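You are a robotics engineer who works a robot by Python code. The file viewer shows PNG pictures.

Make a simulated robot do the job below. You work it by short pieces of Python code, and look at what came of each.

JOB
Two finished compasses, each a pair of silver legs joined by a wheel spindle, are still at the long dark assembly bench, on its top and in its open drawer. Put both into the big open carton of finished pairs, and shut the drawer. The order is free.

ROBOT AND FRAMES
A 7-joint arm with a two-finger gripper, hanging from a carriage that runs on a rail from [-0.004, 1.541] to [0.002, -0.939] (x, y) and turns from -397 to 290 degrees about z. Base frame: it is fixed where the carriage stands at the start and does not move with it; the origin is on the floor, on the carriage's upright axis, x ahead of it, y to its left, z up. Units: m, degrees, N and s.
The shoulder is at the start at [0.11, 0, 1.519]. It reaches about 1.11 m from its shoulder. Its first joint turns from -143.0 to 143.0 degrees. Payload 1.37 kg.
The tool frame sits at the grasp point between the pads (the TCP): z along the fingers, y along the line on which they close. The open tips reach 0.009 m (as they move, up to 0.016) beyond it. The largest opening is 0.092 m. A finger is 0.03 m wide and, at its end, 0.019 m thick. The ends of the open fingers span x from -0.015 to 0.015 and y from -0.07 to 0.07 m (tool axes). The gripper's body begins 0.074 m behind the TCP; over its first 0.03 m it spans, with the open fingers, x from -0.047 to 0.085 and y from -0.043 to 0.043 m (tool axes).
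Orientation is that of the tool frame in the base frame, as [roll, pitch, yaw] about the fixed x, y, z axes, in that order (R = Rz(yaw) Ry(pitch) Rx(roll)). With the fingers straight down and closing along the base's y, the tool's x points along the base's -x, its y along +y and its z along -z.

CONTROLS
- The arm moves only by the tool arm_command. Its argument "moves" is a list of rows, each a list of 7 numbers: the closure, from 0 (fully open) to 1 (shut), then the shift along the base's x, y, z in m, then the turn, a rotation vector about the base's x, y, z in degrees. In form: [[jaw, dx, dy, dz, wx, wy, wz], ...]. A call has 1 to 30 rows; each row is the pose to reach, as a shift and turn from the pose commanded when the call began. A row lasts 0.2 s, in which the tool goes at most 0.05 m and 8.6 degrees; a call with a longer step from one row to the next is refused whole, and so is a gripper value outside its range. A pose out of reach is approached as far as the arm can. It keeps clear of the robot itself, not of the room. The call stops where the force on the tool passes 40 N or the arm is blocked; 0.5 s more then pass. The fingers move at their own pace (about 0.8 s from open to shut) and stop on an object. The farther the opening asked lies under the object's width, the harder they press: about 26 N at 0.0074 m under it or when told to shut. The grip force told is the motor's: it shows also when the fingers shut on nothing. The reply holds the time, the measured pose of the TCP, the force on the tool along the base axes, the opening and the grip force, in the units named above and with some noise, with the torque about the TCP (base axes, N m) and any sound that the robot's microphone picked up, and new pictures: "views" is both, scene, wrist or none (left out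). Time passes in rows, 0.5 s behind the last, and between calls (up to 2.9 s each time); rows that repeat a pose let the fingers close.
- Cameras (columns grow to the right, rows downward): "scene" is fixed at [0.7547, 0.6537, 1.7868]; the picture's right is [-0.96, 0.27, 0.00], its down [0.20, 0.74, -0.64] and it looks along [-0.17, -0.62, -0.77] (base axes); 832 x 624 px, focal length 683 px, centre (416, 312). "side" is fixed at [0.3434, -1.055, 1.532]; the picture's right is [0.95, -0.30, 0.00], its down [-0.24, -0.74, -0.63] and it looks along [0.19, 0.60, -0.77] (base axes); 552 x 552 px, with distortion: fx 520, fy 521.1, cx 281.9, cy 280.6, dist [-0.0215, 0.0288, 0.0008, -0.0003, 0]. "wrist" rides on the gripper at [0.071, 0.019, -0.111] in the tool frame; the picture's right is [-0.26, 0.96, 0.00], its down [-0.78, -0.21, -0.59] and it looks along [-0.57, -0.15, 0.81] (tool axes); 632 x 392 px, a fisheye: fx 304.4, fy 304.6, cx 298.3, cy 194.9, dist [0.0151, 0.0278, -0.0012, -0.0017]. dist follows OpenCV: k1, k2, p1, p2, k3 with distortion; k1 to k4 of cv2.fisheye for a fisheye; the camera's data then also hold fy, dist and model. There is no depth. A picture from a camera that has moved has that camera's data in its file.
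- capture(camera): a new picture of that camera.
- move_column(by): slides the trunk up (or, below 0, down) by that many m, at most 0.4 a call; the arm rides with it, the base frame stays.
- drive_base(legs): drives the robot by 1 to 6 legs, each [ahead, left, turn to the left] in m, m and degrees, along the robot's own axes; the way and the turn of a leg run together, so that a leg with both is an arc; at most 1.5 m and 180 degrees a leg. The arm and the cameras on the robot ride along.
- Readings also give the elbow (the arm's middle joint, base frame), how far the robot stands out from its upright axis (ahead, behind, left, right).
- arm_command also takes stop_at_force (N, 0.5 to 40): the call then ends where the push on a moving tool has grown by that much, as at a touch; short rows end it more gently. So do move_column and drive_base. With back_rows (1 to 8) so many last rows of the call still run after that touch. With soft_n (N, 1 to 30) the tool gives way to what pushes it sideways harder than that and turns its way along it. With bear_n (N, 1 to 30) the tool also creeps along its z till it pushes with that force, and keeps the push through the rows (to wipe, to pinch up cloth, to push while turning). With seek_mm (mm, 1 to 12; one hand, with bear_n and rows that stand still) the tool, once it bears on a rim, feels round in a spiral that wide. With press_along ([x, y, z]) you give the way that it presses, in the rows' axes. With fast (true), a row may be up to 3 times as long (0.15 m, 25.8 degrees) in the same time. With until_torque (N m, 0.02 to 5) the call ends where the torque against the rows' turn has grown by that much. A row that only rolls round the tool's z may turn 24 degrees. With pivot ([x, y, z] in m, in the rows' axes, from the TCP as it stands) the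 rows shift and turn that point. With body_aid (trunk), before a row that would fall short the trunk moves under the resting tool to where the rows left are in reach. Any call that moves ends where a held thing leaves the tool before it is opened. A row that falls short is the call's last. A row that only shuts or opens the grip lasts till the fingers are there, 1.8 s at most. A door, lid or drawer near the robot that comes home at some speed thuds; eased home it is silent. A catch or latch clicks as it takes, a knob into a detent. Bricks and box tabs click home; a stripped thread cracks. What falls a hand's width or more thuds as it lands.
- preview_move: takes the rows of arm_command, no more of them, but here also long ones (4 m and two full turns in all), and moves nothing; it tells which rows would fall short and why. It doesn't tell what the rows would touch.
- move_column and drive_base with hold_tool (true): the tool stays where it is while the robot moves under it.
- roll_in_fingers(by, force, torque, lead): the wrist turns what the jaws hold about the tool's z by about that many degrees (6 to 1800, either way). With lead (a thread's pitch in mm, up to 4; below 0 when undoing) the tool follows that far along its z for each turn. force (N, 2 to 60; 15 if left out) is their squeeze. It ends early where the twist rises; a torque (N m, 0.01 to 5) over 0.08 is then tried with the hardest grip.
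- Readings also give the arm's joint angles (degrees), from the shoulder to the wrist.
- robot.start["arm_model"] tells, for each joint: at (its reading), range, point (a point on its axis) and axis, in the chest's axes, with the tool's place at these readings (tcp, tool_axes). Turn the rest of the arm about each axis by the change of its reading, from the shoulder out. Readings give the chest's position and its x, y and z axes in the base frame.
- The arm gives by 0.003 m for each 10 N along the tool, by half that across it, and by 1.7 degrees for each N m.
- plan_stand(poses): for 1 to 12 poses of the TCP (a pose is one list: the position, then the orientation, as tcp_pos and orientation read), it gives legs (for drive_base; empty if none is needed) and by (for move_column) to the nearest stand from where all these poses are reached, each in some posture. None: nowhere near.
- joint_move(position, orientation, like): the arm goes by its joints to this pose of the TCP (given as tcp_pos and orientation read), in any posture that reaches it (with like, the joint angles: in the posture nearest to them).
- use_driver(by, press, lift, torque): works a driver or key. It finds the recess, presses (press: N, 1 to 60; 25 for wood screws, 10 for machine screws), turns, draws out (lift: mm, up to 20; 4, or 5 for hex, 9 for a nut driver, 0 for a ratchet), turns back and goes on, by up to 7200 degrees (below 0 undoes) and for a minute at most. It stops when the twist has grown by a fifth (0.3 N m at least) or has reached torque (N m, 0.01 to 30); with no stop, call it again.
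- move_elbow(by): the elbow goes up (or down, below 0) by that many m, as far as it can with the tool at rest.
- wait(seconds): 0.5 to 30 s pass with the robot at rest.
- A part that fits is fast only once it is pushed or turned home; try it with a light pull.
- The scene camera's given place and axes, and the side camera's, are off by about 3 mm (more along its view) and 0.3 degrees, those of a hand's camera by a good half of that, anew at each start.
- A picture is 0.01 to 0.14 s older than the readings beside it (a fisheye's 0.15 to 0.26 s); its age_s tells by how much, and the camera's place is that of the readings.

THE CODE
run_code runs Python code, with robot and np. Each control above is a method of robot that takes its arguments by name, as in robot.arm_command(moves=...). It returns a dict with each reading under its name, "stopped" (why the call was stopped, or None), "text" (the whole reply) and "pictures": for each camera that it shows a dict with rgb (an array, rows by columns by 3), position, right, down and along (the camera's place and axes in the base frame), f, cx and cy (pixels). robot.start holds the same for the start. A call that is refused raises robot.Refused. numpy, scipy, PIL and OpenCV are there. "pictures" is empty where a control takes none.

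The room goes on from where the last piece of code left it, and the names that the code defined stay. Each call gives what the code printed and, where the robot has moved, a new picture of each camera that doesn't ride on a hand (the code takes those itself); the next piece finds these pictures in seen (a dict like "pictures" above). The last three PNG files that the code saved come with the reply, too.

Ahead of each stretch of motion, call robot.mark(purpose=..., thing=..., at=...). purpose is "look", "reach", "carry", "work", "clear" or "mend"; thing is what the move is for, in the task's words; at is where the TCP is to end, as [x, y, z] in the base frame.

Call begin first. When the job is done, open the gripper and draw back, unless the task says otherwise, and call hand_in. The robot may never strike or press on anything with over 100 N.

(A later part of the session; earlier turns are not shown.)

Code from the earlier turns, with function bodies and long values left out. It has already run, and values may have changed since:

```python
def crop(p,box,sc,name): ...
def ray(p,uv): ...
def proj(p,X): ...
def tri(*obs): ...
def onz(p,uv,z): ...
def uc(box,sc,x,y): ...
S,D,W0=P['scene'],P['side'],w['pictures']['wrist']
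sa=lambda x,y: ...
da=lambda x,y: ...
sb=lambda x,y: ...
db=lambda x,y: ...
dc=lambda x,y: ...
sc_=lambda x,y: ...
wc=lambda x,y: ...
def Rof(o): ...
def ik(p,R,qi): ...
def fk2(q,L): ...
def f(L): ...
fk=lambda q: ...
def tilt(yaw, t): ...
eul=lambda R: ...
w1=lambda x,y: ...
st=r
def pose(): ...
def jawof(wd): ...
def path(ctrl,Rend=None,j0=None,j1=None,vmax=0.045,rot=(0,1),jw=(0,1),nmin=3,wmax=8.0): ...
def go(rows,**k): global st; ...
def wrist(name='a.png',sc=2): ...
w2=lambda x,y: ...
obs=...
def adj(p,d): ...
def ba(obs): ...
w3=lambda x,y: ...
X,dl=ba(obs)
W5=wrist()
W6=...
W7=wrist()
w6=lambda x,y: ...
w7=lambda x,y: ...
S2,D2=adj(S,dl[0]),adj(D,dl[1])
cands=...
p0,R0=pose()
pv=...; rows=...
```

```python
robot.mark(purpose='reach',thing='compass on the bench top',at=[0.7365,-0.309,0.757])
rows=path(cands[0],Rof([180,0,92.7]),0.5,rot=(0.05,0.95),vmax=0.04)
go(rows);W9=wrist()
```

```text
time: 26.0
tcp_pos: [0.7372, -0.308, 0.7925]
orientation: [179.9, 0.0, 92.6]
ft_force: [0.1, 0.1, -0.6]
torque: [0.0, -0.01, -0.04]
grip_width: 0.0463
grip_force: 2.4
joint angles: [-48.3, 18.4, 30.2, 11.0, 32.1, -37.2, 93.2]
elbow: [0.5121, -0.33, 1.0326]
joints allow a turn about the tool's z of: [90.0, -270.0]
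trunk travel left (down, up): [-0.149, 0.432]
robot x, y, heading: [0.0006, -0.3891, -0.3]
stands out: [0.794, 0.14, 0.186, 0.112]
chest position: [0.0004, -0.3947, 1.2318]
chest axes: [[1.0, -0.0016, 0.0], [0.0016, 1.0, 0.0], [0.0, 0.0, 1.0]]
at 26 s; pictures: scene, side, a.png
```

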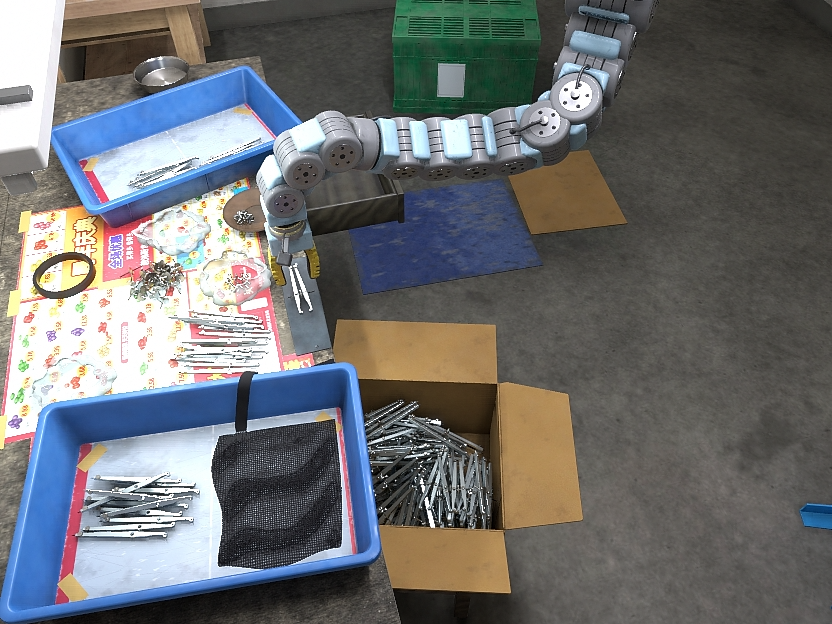

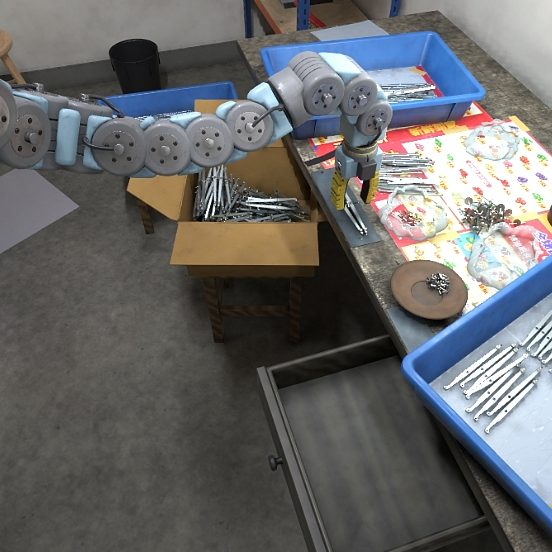

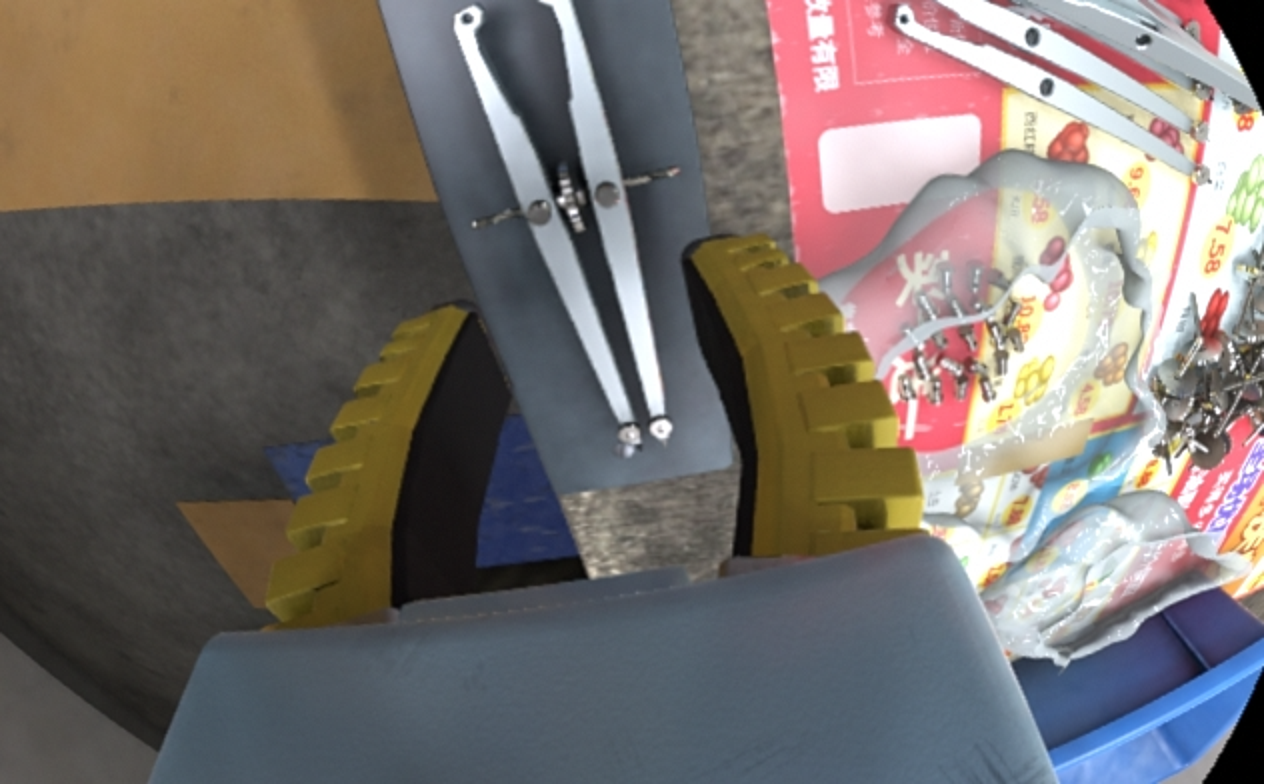

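```python
w9=lambda x,y:(W9,uc((0,0),2,x,y))
obs['A_tip1'].append(w9(467,19));obs['A_sp1'].append(w9(472,225));obs['A_sp2'].append(w9(680,171));obs['A_head1'].append(w9(629,436));obs['A_head2'].append(w9(660,428));obs['mat1'].append(w9(732,467));obs['mat2'].append(w9(559,495))
X,dl=ba(obs);p0,R0=pose()
for n,v in X.items():
    if n[0] in 'Am':print(n,v,R0.inv().apply(v-p0))
W9a=adj(W9,dl[2])
for uv in [(820,280),(880,250),(930,185)]:print('bag',onz(W9a,w9(*uv)[1],0.742),onz(W9a,w9(*uv)[1],0.76))
print(onz(W9a,w9(573,203)[1],0.752),onz(W9a,w9(645,432)[1],0.747))
```

```text
rms 0.5008475707890772 [[-0.4836  0.5625  0.7333 -0.2045 -0.0019 -0.2547]
 [-0.819   0.9843 -2.1539 -0.053  -0.0295 -0.1156]
 [ 0.7973  0.9255  1.0019 -0.1689 -0.0501  0.0184]]
A_tip1 [ 0.7238 -0.2356  0.7554] [ 0.073  -0.0102  0.0371]
A_tip2 [ 0.7436 -0.2349  0.7556] [0.0727 0.0097 0.0369]
A_head1 [ 0.7345 -0.3696  0.7481] [-0.0614 -0.0056  0.0444]
A_head2 [ 0.7453 -0.369   0.7473] [-0.0613  0.0052  0.0452]
A_sp1 [ 0.7082 -0.2871  0.7497] [ 0.0222 -0.0281  0.0428]
A_sp2 [ 0.7643 -0.2849  0.7495] [0.0218 0.028  0.043 ]
mat1 [ 0.7678 -0.3992  0.7405] [-0.0925  0.0263  0.0521]
mat2 [ 0.702  -0.3985  0.7403] [-0.0888 -0.0393  0.0522]
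mat3 [ 0.7023 -0.1466  0.7392] [ 0.1628 -0.0277  0.0533]
mat4 [ 0.7679 -0.1443  0.7399] [0.1622 0.038  0.0526]
bag [ 0.8019 -0.3277  0.742 ] [ 0.7964 -0.3177  0.76  ]
bag [ 0.8216 -0.3209  0.742 ] [ 0.8138 -0.3116  0.76  ]
bag [ 0.838  -0.3022  0.742 ] [ 0.8285 -0.2951  0.76  ]
[ 0.7361 -0.2868  0.752 ] [ 0.7399 -0.3698  0.747 ]
at 26 s; pictures: none, as the robot has not moved
```

```python
robot.mark(purpose='reach',thing='compass on the bench top',at=[0.7372,-0.308,0.756])
p0,R0=pose()
zs=[0.778,0.766,0.760]+list(np.arange(0.758,0.7465,-0.0015))
go([[0.5,0,0,z-p0[2],0,0,0] for z in zs],stop_at_force=3)
p1,R1=pose();print([R1.inv().apply(X[n]-p1) for n in ('A_sp1','A_sp2')])
if st['stopped'] and 0.752<p1[2]<0.7595:
    dx=float(np.clip(0.7372-p1[0],-0.002,0.002))
    go([[0.62,dx,0,0,0,0,0],[1.0,dx,0,0,0,0,0]])
W10=wrist()
```

```text
time: 28.4
tcp_pos: [0.7367, -0.3081, 0.7595]
orientation: [179.8, 0.0, 92.6]
ft_force: [0.7, -0.5, -1.0]
torque: [0.01, 0.02, -0.02]
grip_width: 0.0463
grip_force: 2.3
joint angles: [-47.8, 18.0, 29.0, 10.1, 31.4, -35.5, 92.6]
elbow: [0.5107, -0.3274, 1.0124]
joints allow a turn about the tool's z of: [90.0, -270.0]
trunk travel left (down, up): [-0.149, 0.432]
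robot x, y, heading: [0.0006, -0.3891, -0.3]
stands out: [0.793, 0.14, 0.185, 0.112]
chest position: [0.0004, -0.3946, 1.2318]
chest axes: [[1.0, -0.0016, 0.0], [0.0016, 1.0, 0.0], [0.0, 0.0, 1.0]]
stopped in row 6: the force on the tool changed by as much as was asked; the commanded pose now lies on the row's line, as far along as the tool got
[array([ 0.0223, -0.0275,  0.0097]), array([0.0219, 0.0286, 0.0101])]
at 28 s; pictures: scene, side, a.png
```

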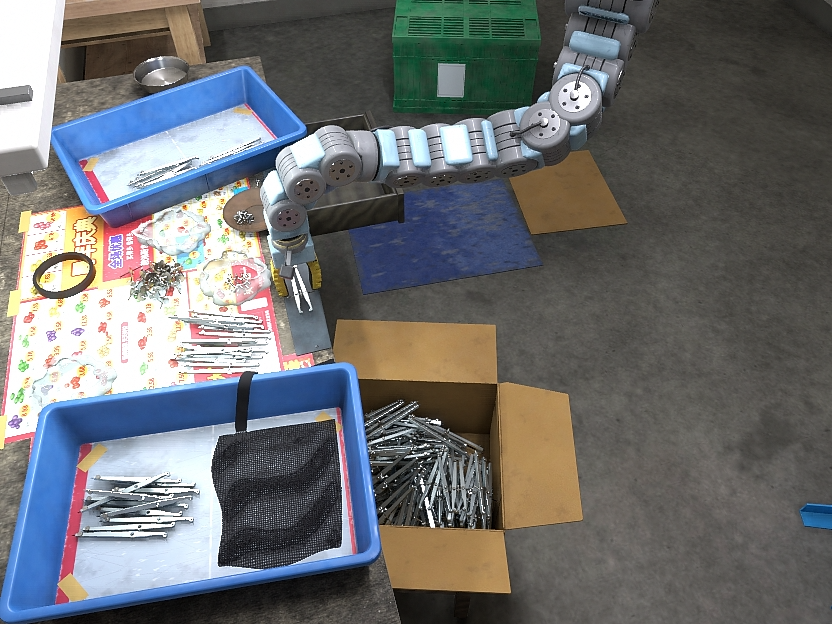

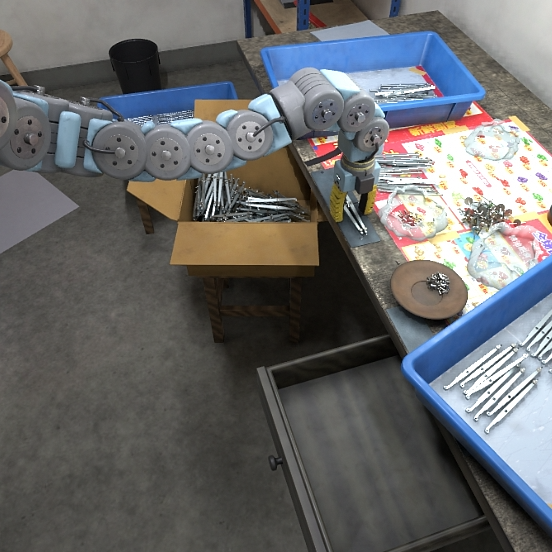

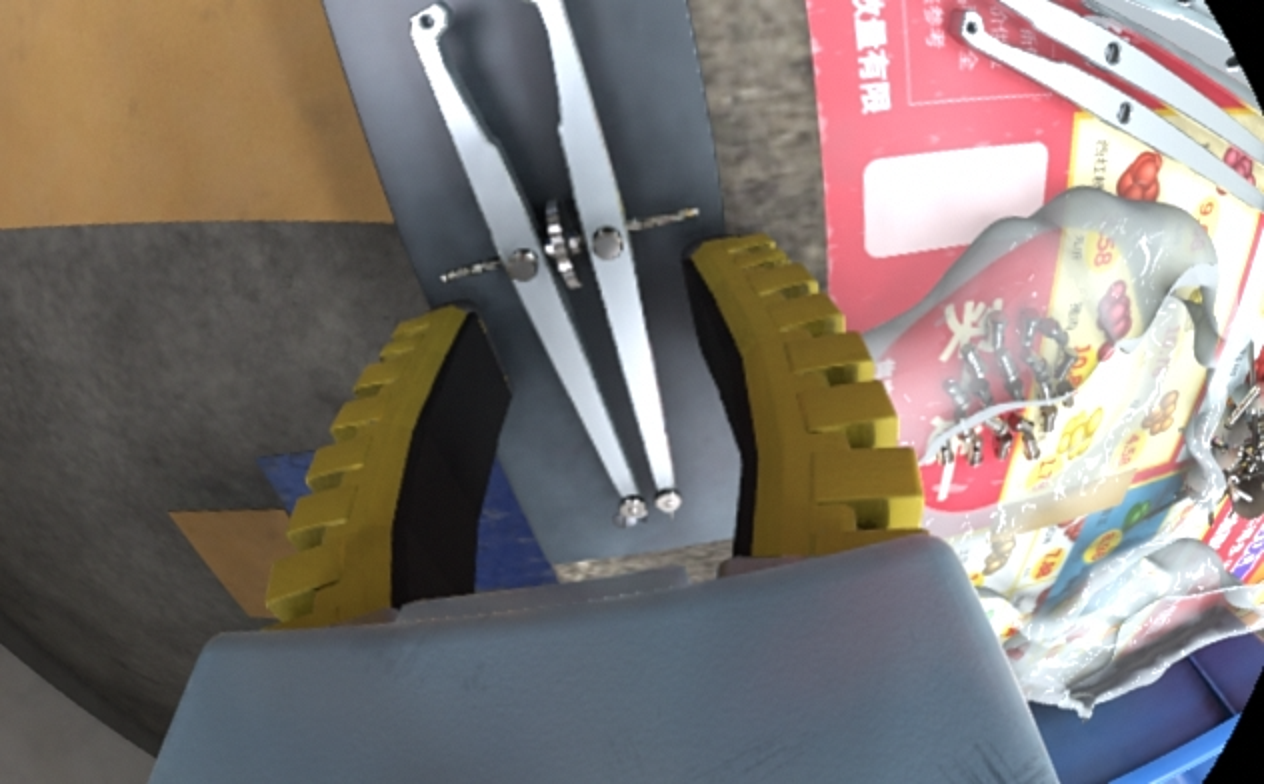

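```python
robot.mark(purpose='reach',thing='compass on the bench top',at=[0.7367,-0.307,0.759])
go([[0.62,0,0.001,-0.0005,0,0,0],[1.0,0,0.001,-0.0005,0,0,0]])
W11=wrist('b.png')
if 0.012<st['grip_width']<0.03:
    robot.mark(purpose='carry',thing='compass from the bench top, to the big open carton',at=[0.50,0.04,0.56])
    go([[1,0,0,0.008,0,0,0],[1,-0.002,0.002,0.024,0,0,0],[1,-0.008,0.008,0.036,0,0,0]])
    W12=wrist()
```

```text
time: 29.1
tcp_pos: [0.7368, -0.3067, 0.76]
orientation: [-179.7, 0.1, 92.5]
ft_force: [-0.5, -1.0, 5.5]
torque: [0.04, 0.0, -0.03]
grip_width: 0.0143
grip_force: 27.4
joint angles: [-47.6, 18.2, 28.8, 10.0, 30.8, -35.6, 92.5]
elbow: [0.5104, -0.3281, 1.0131]
joints allow a turn about the tool's z of: [90.0, -270.0]
trunk travel left (down, up): [-0.149, 0.432]
robot x, y, heading: [0.0006, -0.3891, -0.3]
stands out: [0.795, 0.14, 0.186, 0.112]
chest position: [0.0008, -0.3945, 1.2319]
chest axes: [[1.0, -0.0016, 0.0004], [0.0016, 1.0, 0.0001], [-0.0004, -0.0001, 1.0]]
time: 30.2
tcp_pos: [0.7287, -0.3001, 0.7964]
orientation: [-179.7, 0.1, 92.6]
ft_force: [0.5, 0.2, -0.2]
torque: [0.03, 0.0, 0.03]
grip_width: 0.0138
grip_force: 27.9
joint angles: [-50.2, 17.9, 31.5, 11.4, 35.0, -37.6, 95.0]
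elbow: [0.5055, -0.3301, 1.0314]
joints allow a turn about the tool's z of: [90.0, -270.0]
trunk travel left (down, up): [-0.149, 0.432]
robot x, y, heading: [0.0006, -0.3891, -0.3]
stands out: [0.788, 0.14, 0.194, 0.112]
chest position: [0.0004, -0.3947, 1.2318]
chest axes: [[1.0, -0.0017, 0.0], [0.0017, 1.0, -0.0001], [0.0, 0.0001, 1.0]]
at 30 s; pictures: scene, side, b.png, a.png
```

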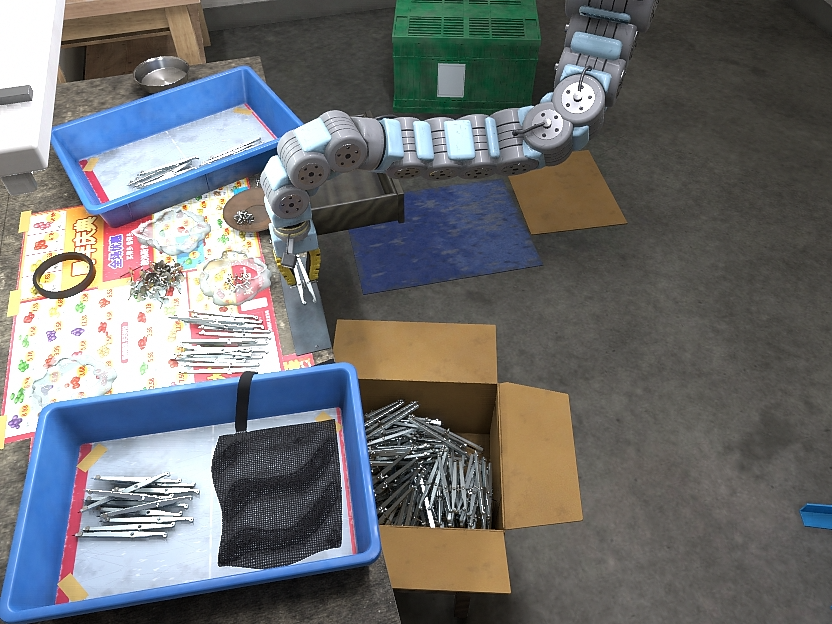

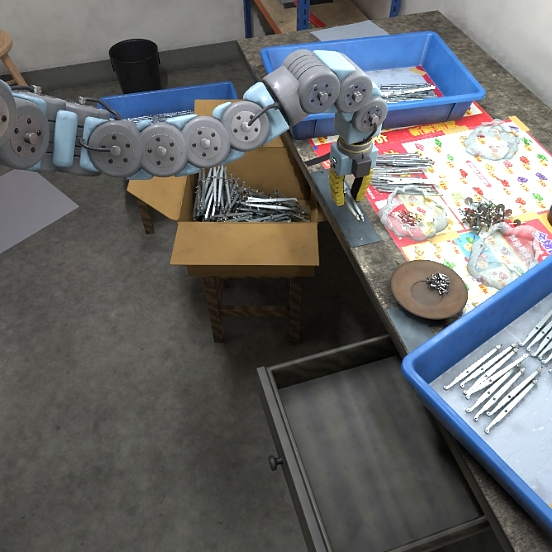

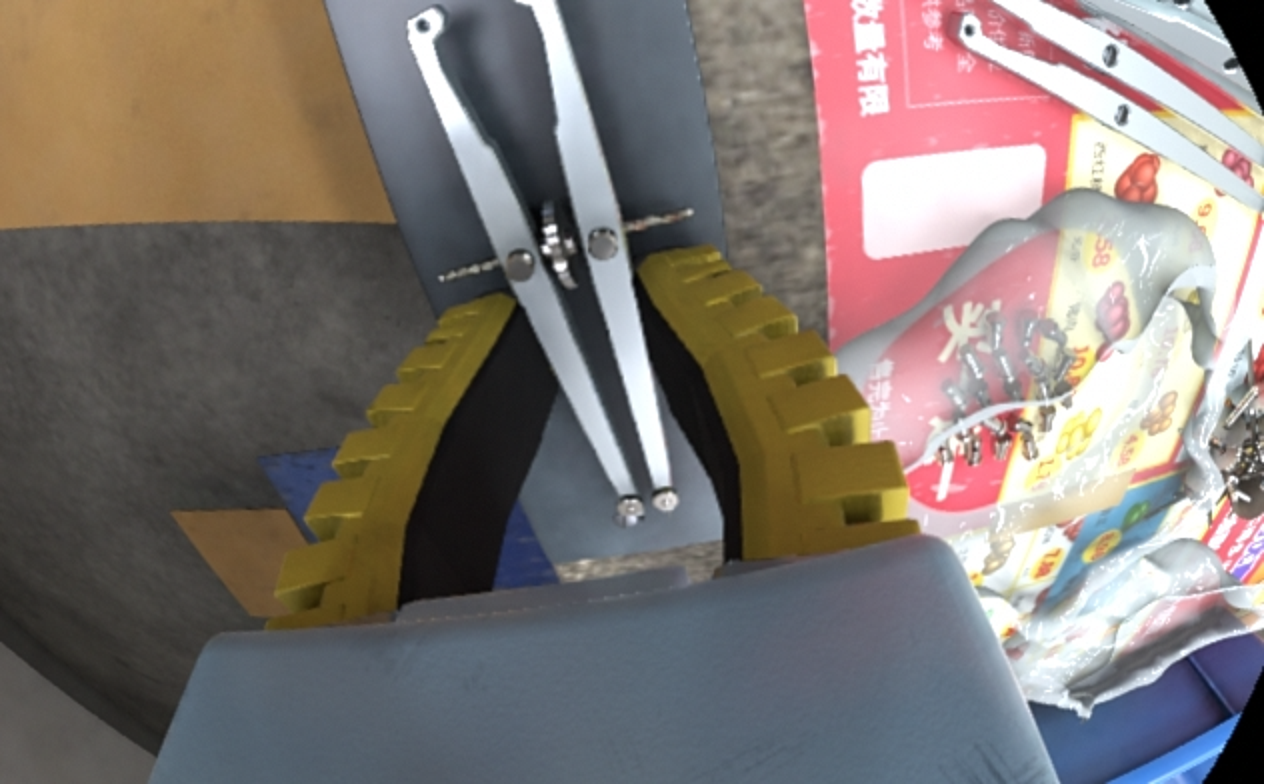

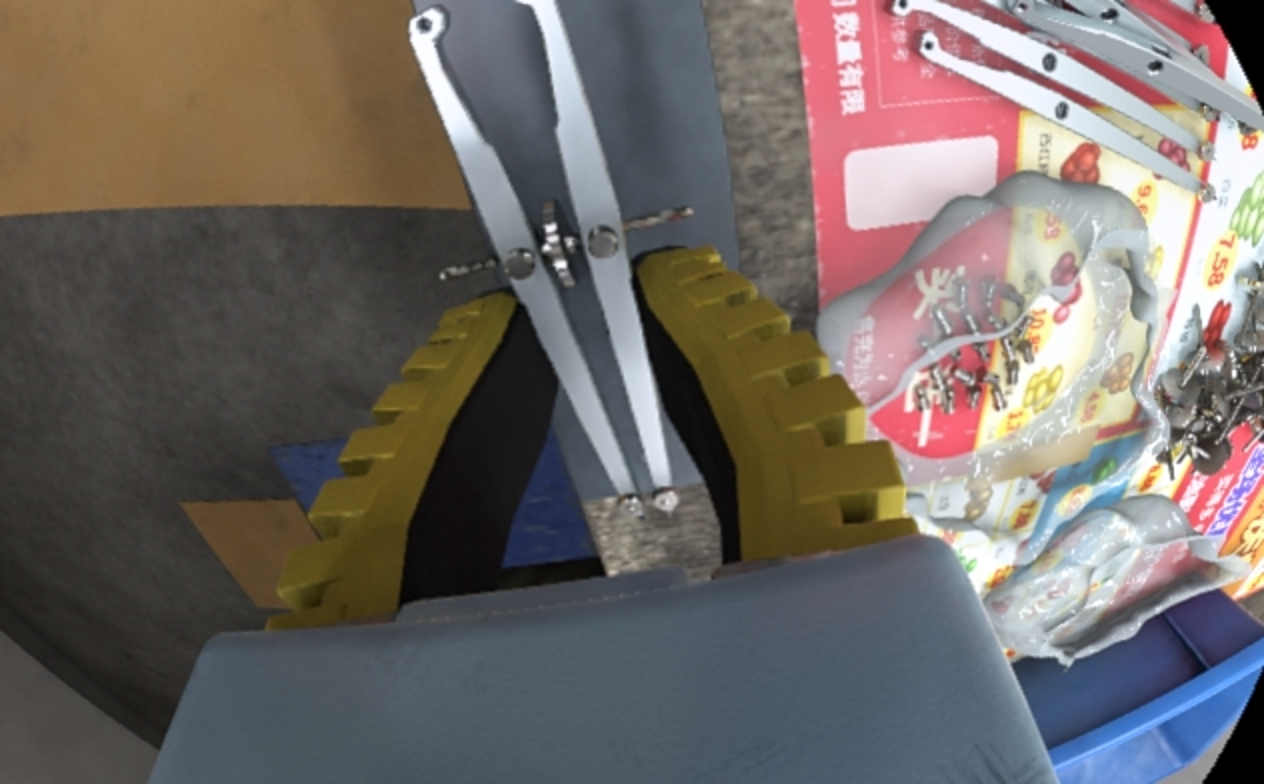

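```python
robot.mark(purpose='carry',thing='compass from the bench top, to the big open carton',at=[0.505,0.04,0.56])
rows=path([[0.63,-0.225,0.795],[0.54,-0.06,0.71],[0.505,0.04,0.66],[0.505,0.04,0.595]],Rof([180,0,78]),1.0,vmax=0.042)
pv=robot.preview_move(moves=rows);print(len(rows),pv['text']);print(np.array(rows)[:,1:4]+pose()[0])
if 'every row' in pv['text']:
    go(rows);W13=wrist()
```

```text
14 every row is in reach
[[ 0.7195 -0.293   0.7962]
 [ 0.6975 -0.2751  0.7948]
 [ 0.6668 -0.2473  0.7905]
 [ 0.6385 -0.2177  0.7831]
 [ 0.6131 -0.1864  0.7724]
 [ 0.5915 -0.1538  0.7582]
 [ 0.5732 -0.1205  0.7412]
 [ 0.5559 -0.0867  0.7239]
 [ 0.5397 -0.0525  0.7064]
 [ 0.5253 -0.0176  0.6888]
 [ 0.5136  0.0153  0.6666]
 [ 0.5067  0.0353  0.6312]
 [ 0.5051  0.0397  0.605 ]
 [ 0.505   0.04    0.595 ]]
time: 33.5
tcp_pos: [0.5035, 0.0403, 0.5933]
orientation: [179.8, 0.0, 78.2]
ft_force: [0.7, 0.0, -0.5]
torque: [0.04, 0.0, 0.02]
grip_width: 0.0138
grip_force: 28.0
joint angles: [-82.5, 13.2, 22.5, 9.6, 32.8, -29.4, 150.4]
elbow: [0.3546, -0.1242, 0.9043]
joints allow a turn about the tool's z of: [40.0, -320.0]
trunk travel left (down, up): [-0.149, 0.432]
robot x, y, heading: [0.0006, -0.3891, -0.3]
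stands out: [0.571, 0.14, 0.527, 0.112]
chest position: [0.0004, -0.3946, 1.2316]
chest axes: [[1.0, -0.0016, 0.0001], [0.0016, 1.0, 0.0], [-0.0001, 0.0, 1.0]]
at 34 s; pictures: scene, side, a.png
```

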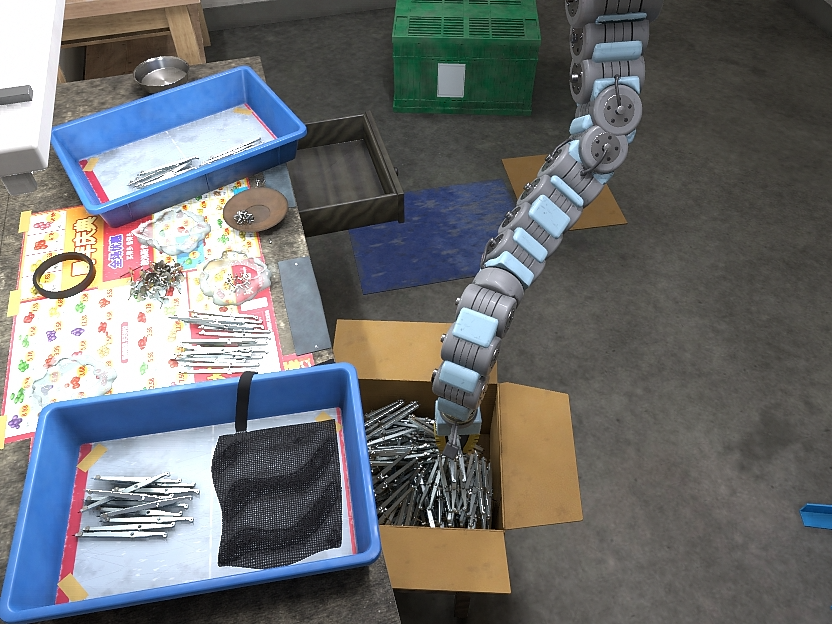

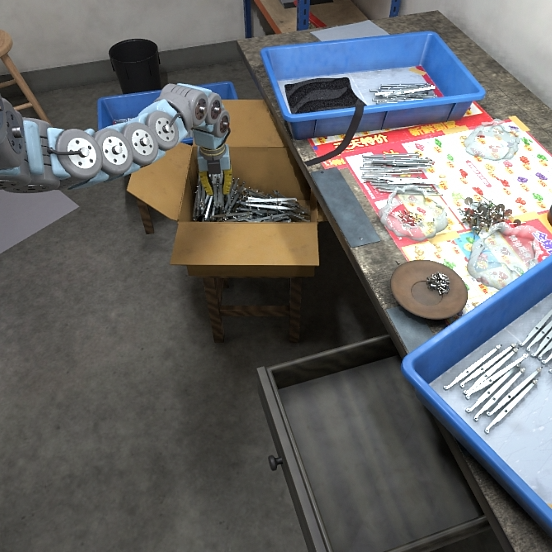

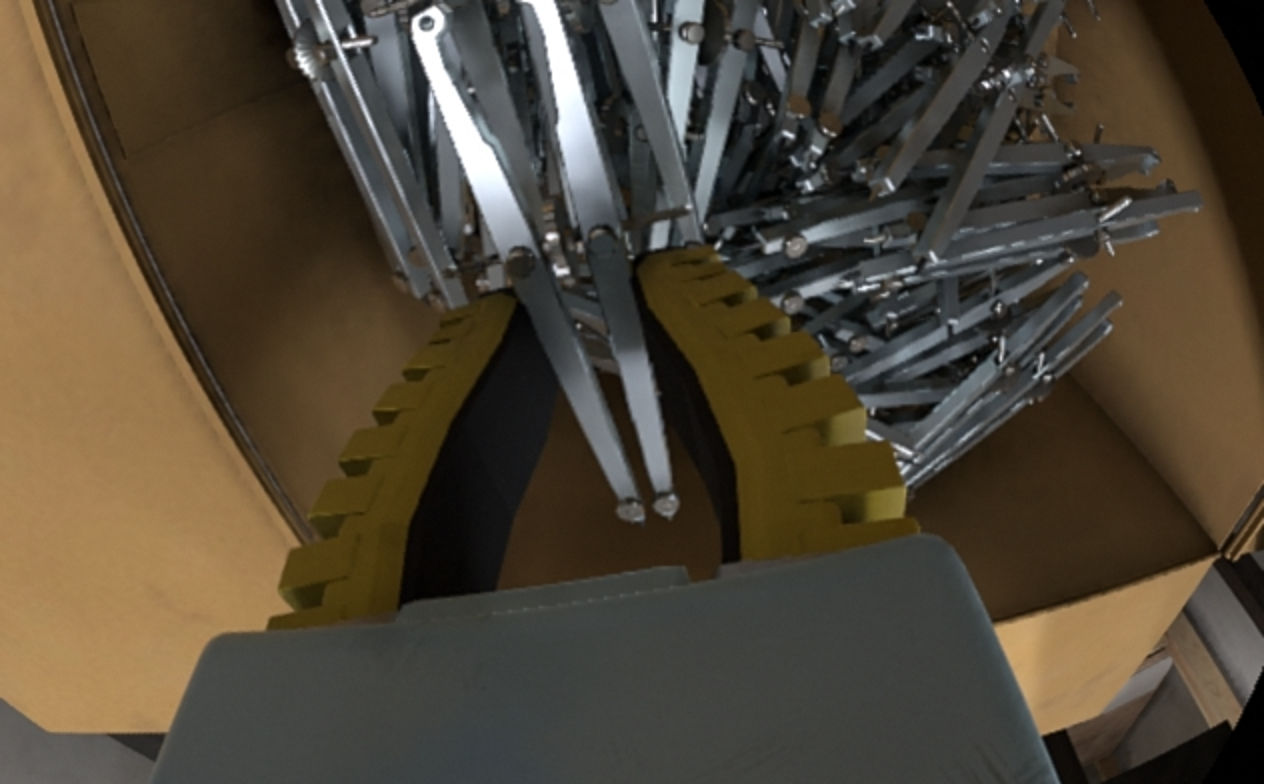

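```python
robot.mark(purpose='carry',thing='compass from the bench top, onto the heap in the carton',at=[0.505,0.045,0.55])
p0,R0=pose()
zs=[0.58]+list(np.arange(0.576,0.515,-0.004))
rows=[[1.0,0.001*min(1,(i+1)/3),0.005*min(1,(i+1)/3),z-p0[2],0,0,0] for i,z in enumerate(zs)]
print(robot.preview_move(moves=rows)['text'])
go(rows,stop_at_force=2.5);W14=wrist()
```

```text
every row is in reach
time: 36.0
tcp_pos: [0.5051, 0.0453, 0.5591]
orientation: [179.8, 0.0, 78.2]
ft_force: [-0.1, 0.0, -0.6]
torque: [0.01, -0.05, 0.01]
grip_width: 0.0148
grip_force: 28.4
joint angles: [-81.1, 15.7, 19.8, 5.4, 26.2, -25.7, 145.5]
elbow: [0.3521, -0.0959, 0.9022]
joints allow a turn about the tool's z of: [30.0, -320.0]
trunk travel left (down, up): [-0.149, 0.432]
robot x, y, heading: [0.0006, -0.3891, -0.3]
stands out: [0.572, 0.14, 0.532, 0.112]
chest position: [0.0004, -0.3928, 1.2318]
chest axes: [[1.0, -0.0016, 0.0], [0.0016, 1.0, 0.0], [0.0, 0.0, 1.0]]
stopped in row 8: the force on the tool changed by as much as was asked; the commanded pose now lies on the row's line, as far along as the tool got
at 36 s; pictures: scene, side, a.png
```

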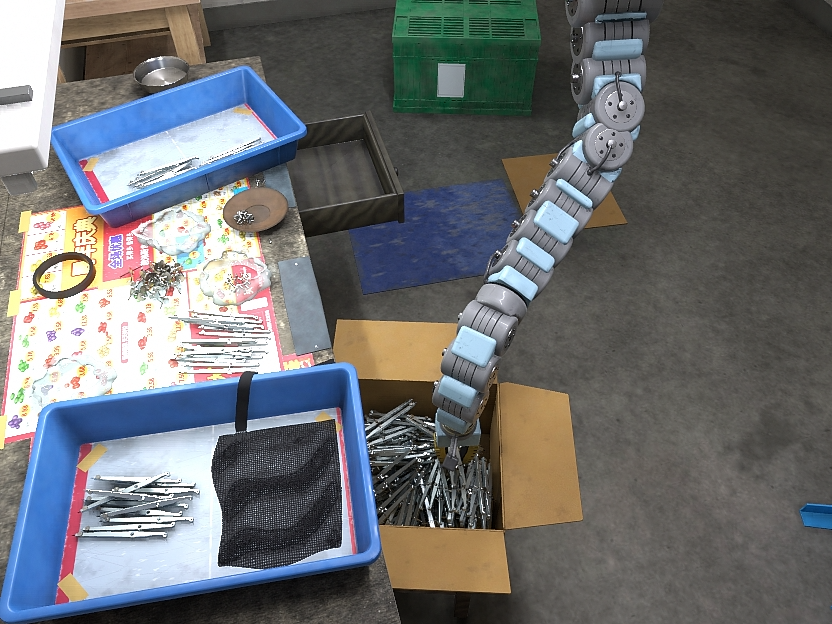

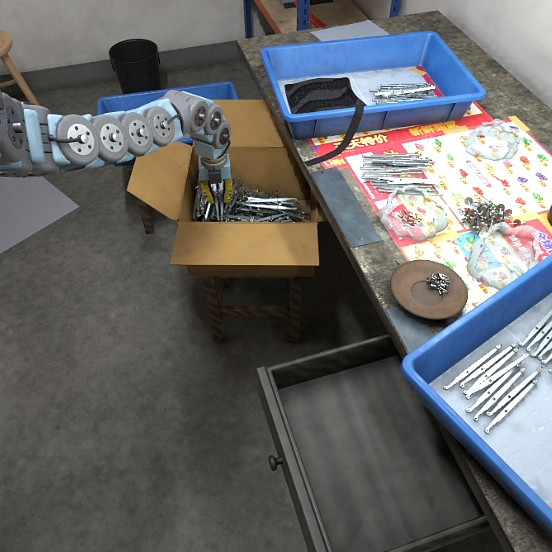

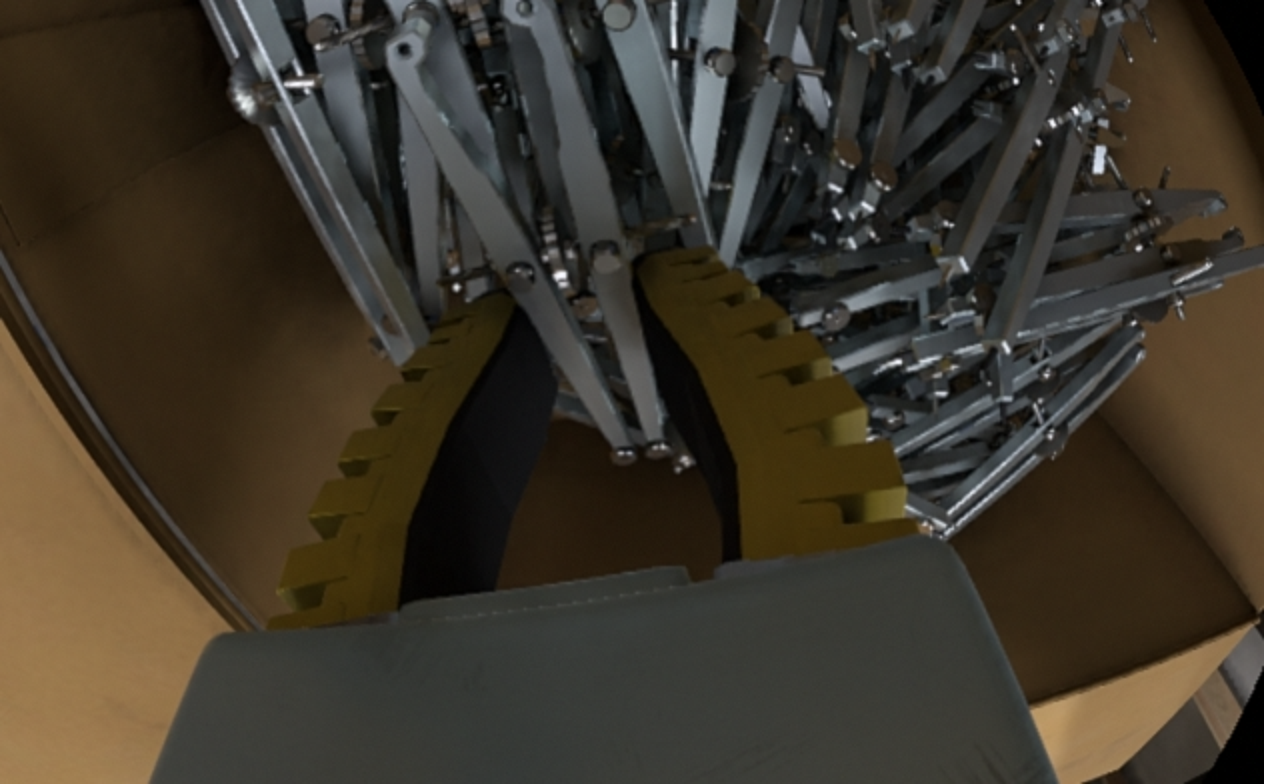

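```python
robot.mark(purpose='clear',thing='compass from the bench top, in the carton',at=[0.505,0.04,0.625])
go([[0.52,0,0,0,0,0,0],[0.52,0,0,0.012,0,0,0],[0.52,0,0,0.04,0,0,0],[0.52,0,-0.005,0.066,0,0,0]]);W15=wrist()
def bright(p,box,sc,name,g=0.5):
    q=dict(p);q['rgb']=(255*(p['rgb']/255.)**g).astype(np.uint8);crop(q,box,sc,name)
bright(W0,(0,110,330,330),4,'b.png');bright(W5,(0,200,632,392),2,'c.png')
```

```text
time: 38.2
tcp_pos: [0.507, 0.0398, 0.6271]
orientation: [179.8, 0.0, 78.2]
ft_force: [-0.6, 0.6, -0.1]
torque: [0.03, -0.01, -0.04]
grip_width: 0.0448
grip_force: 2.0
joint angles: [-82.1, 12.6, 24.2, 11.8, 36.2, -31.6, 153.1]
elbow: [0.366, -0.1368, 0.9144]
joints allow a turn about the tool's z of: [40.0, -320.0]
trunk travel left (down, up): [-0.149, 0.432]
robot x, y, heading: [0.0006, -0.3891, -0.3]
stands out: [0.573, 0.14, 0.526, 0.112]
chest position: [0.0005, -0.3929, 1.2319]
chest axes: [[1.0, -0.0016, 0.0001], [0.0016, 1.0, -0.0001], [-0.0001, 0.0001, 1.0]]
at 38 s; pictures: scene, side, a.png, b.png, c.png
```

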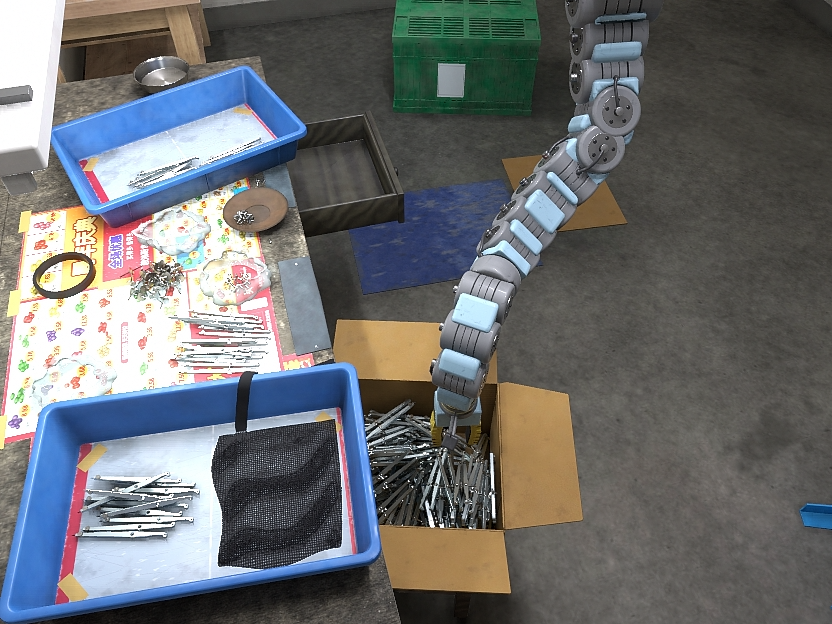

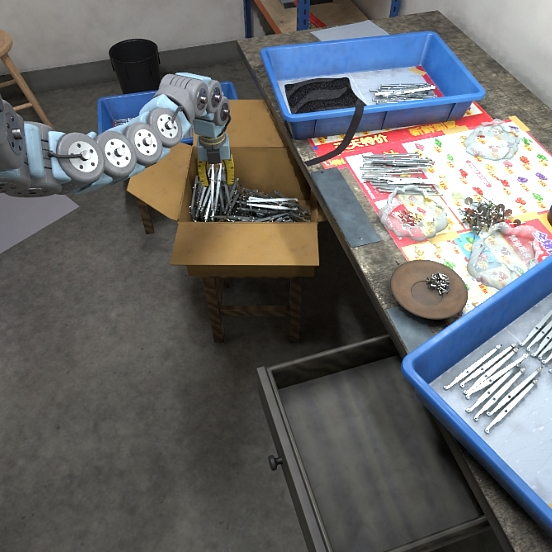

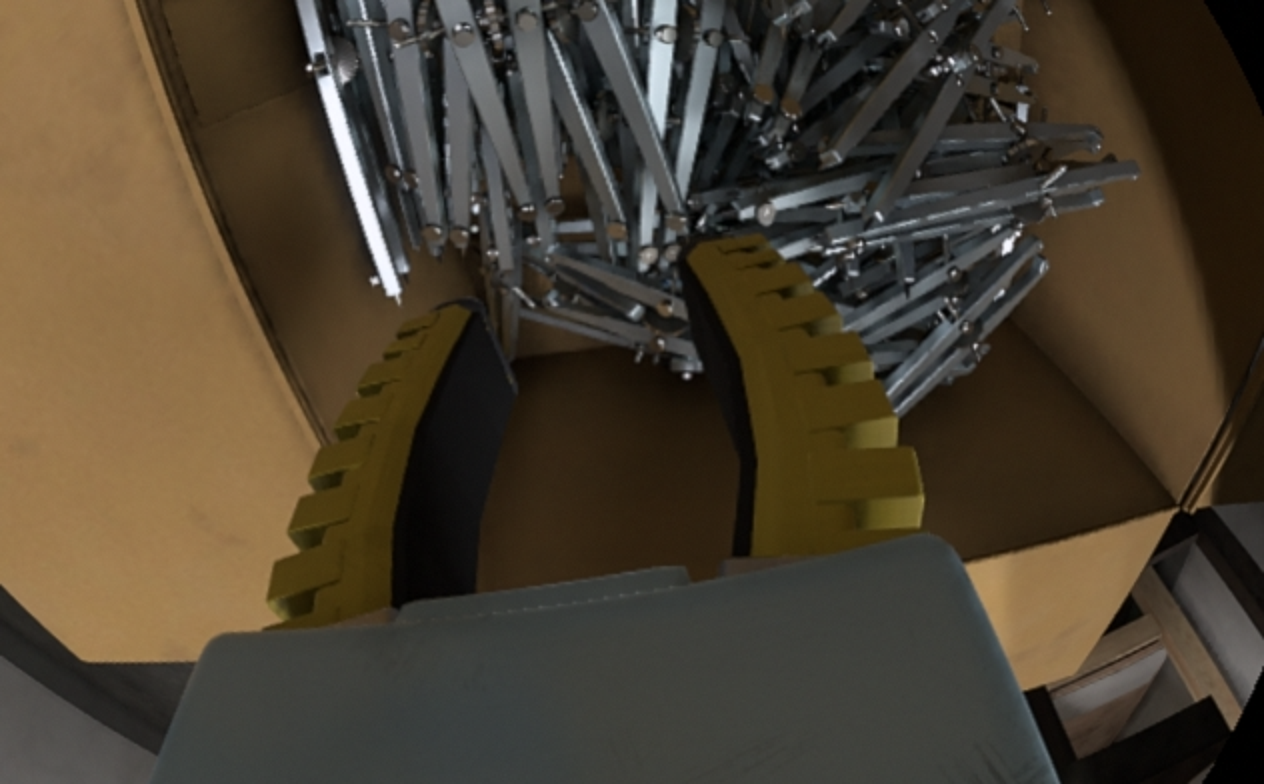

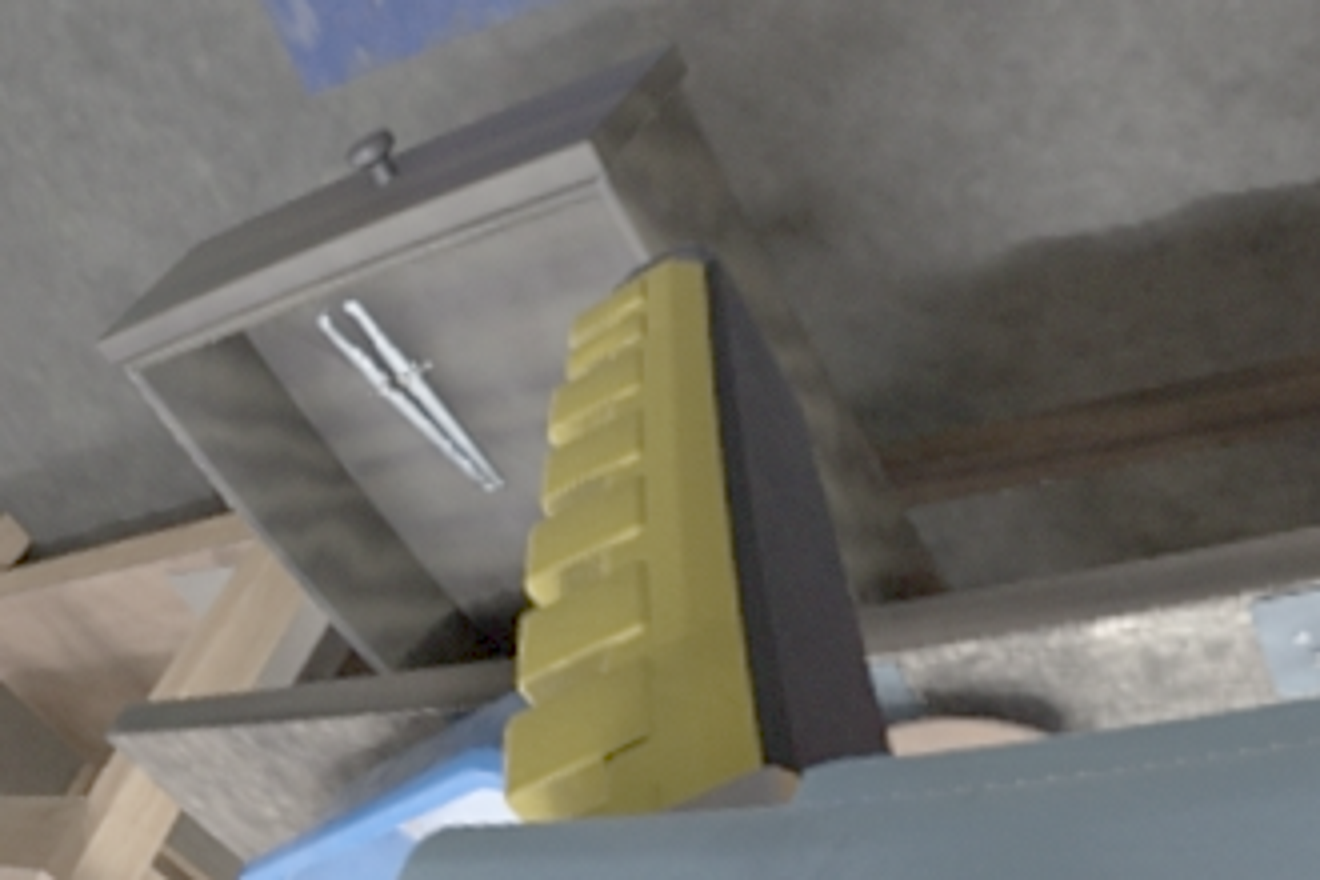

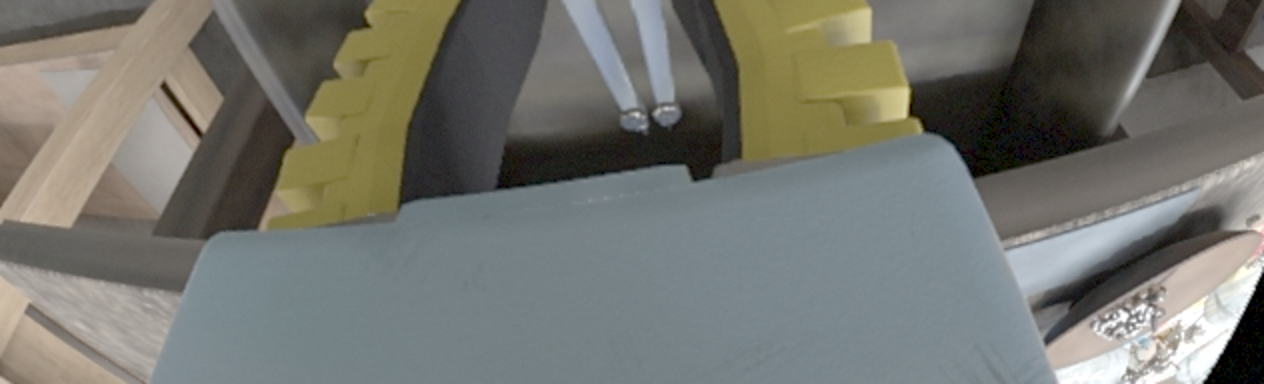

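```python
p0,R0=pose()
for yaw,t in [(90,60),(90,50),(180,60),(135,55)]:
    Rk=tilt(yaw,t)
    rows=path([[0.50,0.01,0.695],[0.43,-0.30,0.69],[0.37,-0.58,0.655],[0.395,-0.685,0.645]],Rk,0.52,1.0,rot=(0.08,0.95),jw=(0.4,0.9))
    last=np.array(rows[-1]);push=[list(last+[0,d,0,0,0,0,0]) for d in np.arange(0.04,0.33,0.04)]
    print(yaw,t,len(rows),robot.preview_move(moves=rows+push)['text'])
print(np.array(rows)[:,1:4]+p0)
```

```text
90 60 20 would fall short: row 9, 10, 11, 12, 13, 14, 15, 16, 17, 18, 19, 20, 21, 22, 23, 24, 25 (row 9: joint 3, 4 at its end (1 is at the shoulder); short by 0.031 m and 3.0 degrees; another posture of the arm reaches the last pose; with body_aid the robot looks for a place from which the rows are in reach)
90 50 20 would fall short: row 9, 10, 11, 12, 13, 14, 15, 16, 17, 18, 19, 20, 21, 22, 23, 24, 25 (row 9: joint 3, 4 at its end (1 is at the shoulder); short by 0.025 m and 2.0 degrees; another posture of the arm reaches the last pose; with body_aid the robot looks for a place from which the rows are in reach)
180 60 20 would fall short: row 9, 10, 11, 12, 13, 14, 15, 16, 17, 18, 19, 20, 21, 22, 23, 24, 25, 26, 27 (row 9: joint 3, 4, 6 at its end (1 is at the shoulder); short by 0.023 m and 4.0 degrees; another posture of the arm reaches the last pose; with body_aid the robot looks for a place from which the rows are in reach)
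135 55 20 would fall short: row 9, 10, 11, 12, 13, 14, 15, 16, 17, 18, 19, 20, 21, 22, 23, 24, 25, 26 (row 9: joint 3, 4 at its end (1 is at the shoulder); short by 0.041 m and 5.0 degrees; another posture of the arm reaches the last pose; with body_aid the robot looks for a place from which the rows are in reach)
[[ 0.5057  0.0342  0.6376]
 [ 0.5012  0.0147  0.6585]
 [ 0.4928 -0.0223  0.6777]
 [ 0.4836 -0.0628  0.6876]
 [ 0.4742 -0.1043  0.6918]
 [ 0.4648 -0.1459  0.6925]
 [ 0.4554 -0.1876  0.6915]
 [ 0.4461 -0.2293  0.69  ]
 [ 0.4368 -0.271   0.6878]
 [ 0.4276 -0.3126  0.6851]
 [ 0.4185 -0.3543  0.6817]
 [ 0.4095 -0.3958  0.6776]
 [ 0.4006 -0.4374  0.6728]
 [ 0.3926 -0.479   0.6677]
 [ 0.3869 -0.5211  0.6626]
 [ 0.384  -0.5634  0.6578]
 [ 0.3842 -0.6059  0.6531]
 [ 0.3881 -0.6482  0.6486]
 [ 0.3928 -0.675   0.646 ]
 [ 0.395  -0.685   0.645 ]]
at 38 s; pictures: scene, side
```

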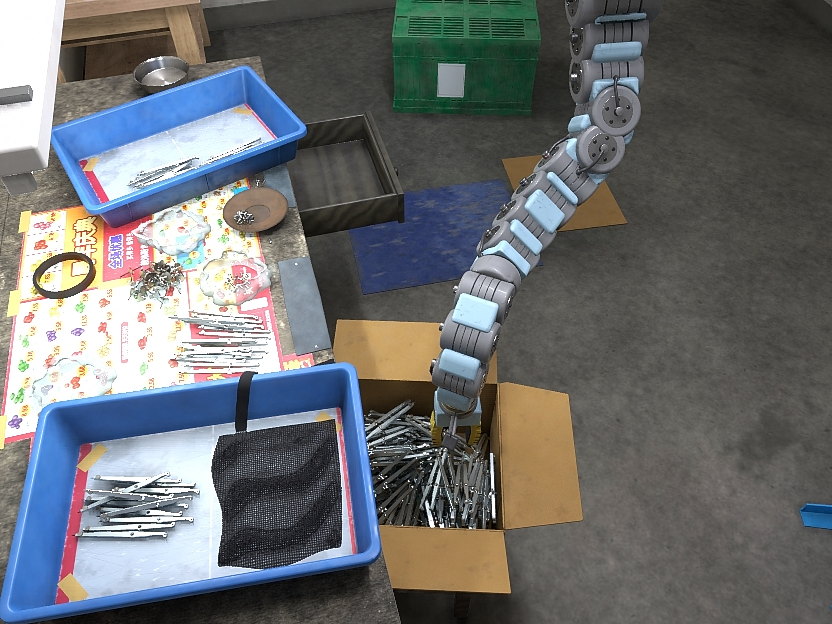

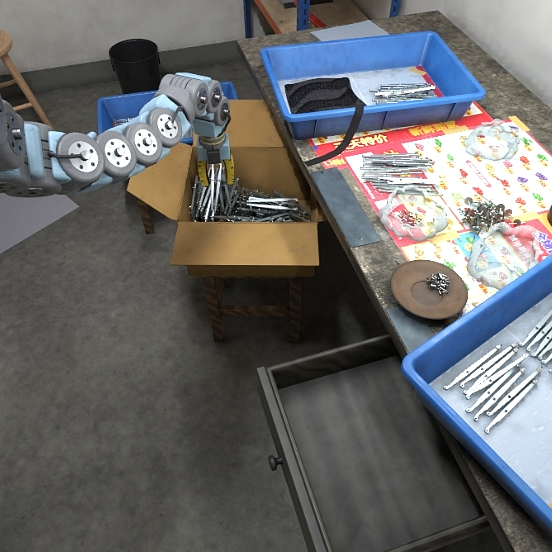

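```python
for dz in (0.0,0.06,0.1):
  for yaw,t,ro in [(90,55,(0.08,0.95)),(90,55,(0.55,1.0)),(90,45,(0.6,1.0))]:
    Rk=tilt(yaw,t)
    c=np.array(([[0.50,0.01,0.68]] if dz<0.03 else [])+[[0.48,-0.30,0.675],[0.385,-0.55,0.65],[0.395,-0.685,0.645]])-[0,0,dz]
    rows=path(c,Rk,0.52,1.0,rot=ro,jw=(0.4,0.9))
    last=np.array(rows[-1]);push=[list(last+[0,d,0,0,0,0,0]) for d in np.arange(0.08,0.33,0.08)]
    print(dz,yaw,t,ro,len(rows),robot.preview_move(moves=rows+push)['text'][:190])
```

```text
0.0 90 55 (0.08, 0.95) 19 would fall short: row 10, 11, 12, 13, 14, 15, 16, 17, 18, 19, 20 (row 10: joint 3, 4 at its end (1 is at the shoulder); short by 0.038 m and 3.0 degrees; another posture of the arm reaches t
0.0 90 55 (0.55, 1.0) 19 would fall short: row 12, 13, 14, 15, 16, 17, 18, 19, 20 (row 12: joint 3, 4 at its end (1 is at the shoulder); short by 0.023 m and 4.0 degrees; another posture of the arm reaches the last 
0.0 90 45 (0.6, 1.0) 19 would fall short: row 13, 14, 15, 16, 17, 18 (row 13: joint 3, 4 at its end (1 is at the shoulder); short by 0.032 m and 5.0 degrees; another posture of the arm reaches the last pose; with b
0.06 90 55 (0.08, 0.95) 19 every row is in reach
0.06 90 55 (0.55, 1.0) 19 every row is in reach
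0.06 90 45 (0.6, 1.0) 19 every row is in reach
0.1 90 55 (0.08, 0.95) 19 every row is in reach
0.1 90 55 (0.55, 1.0) 19 every row is in reach
0.1 90 45 (0.6, 1.0) 19 every row is in reach
at 38 s; pictures: scene, side
```

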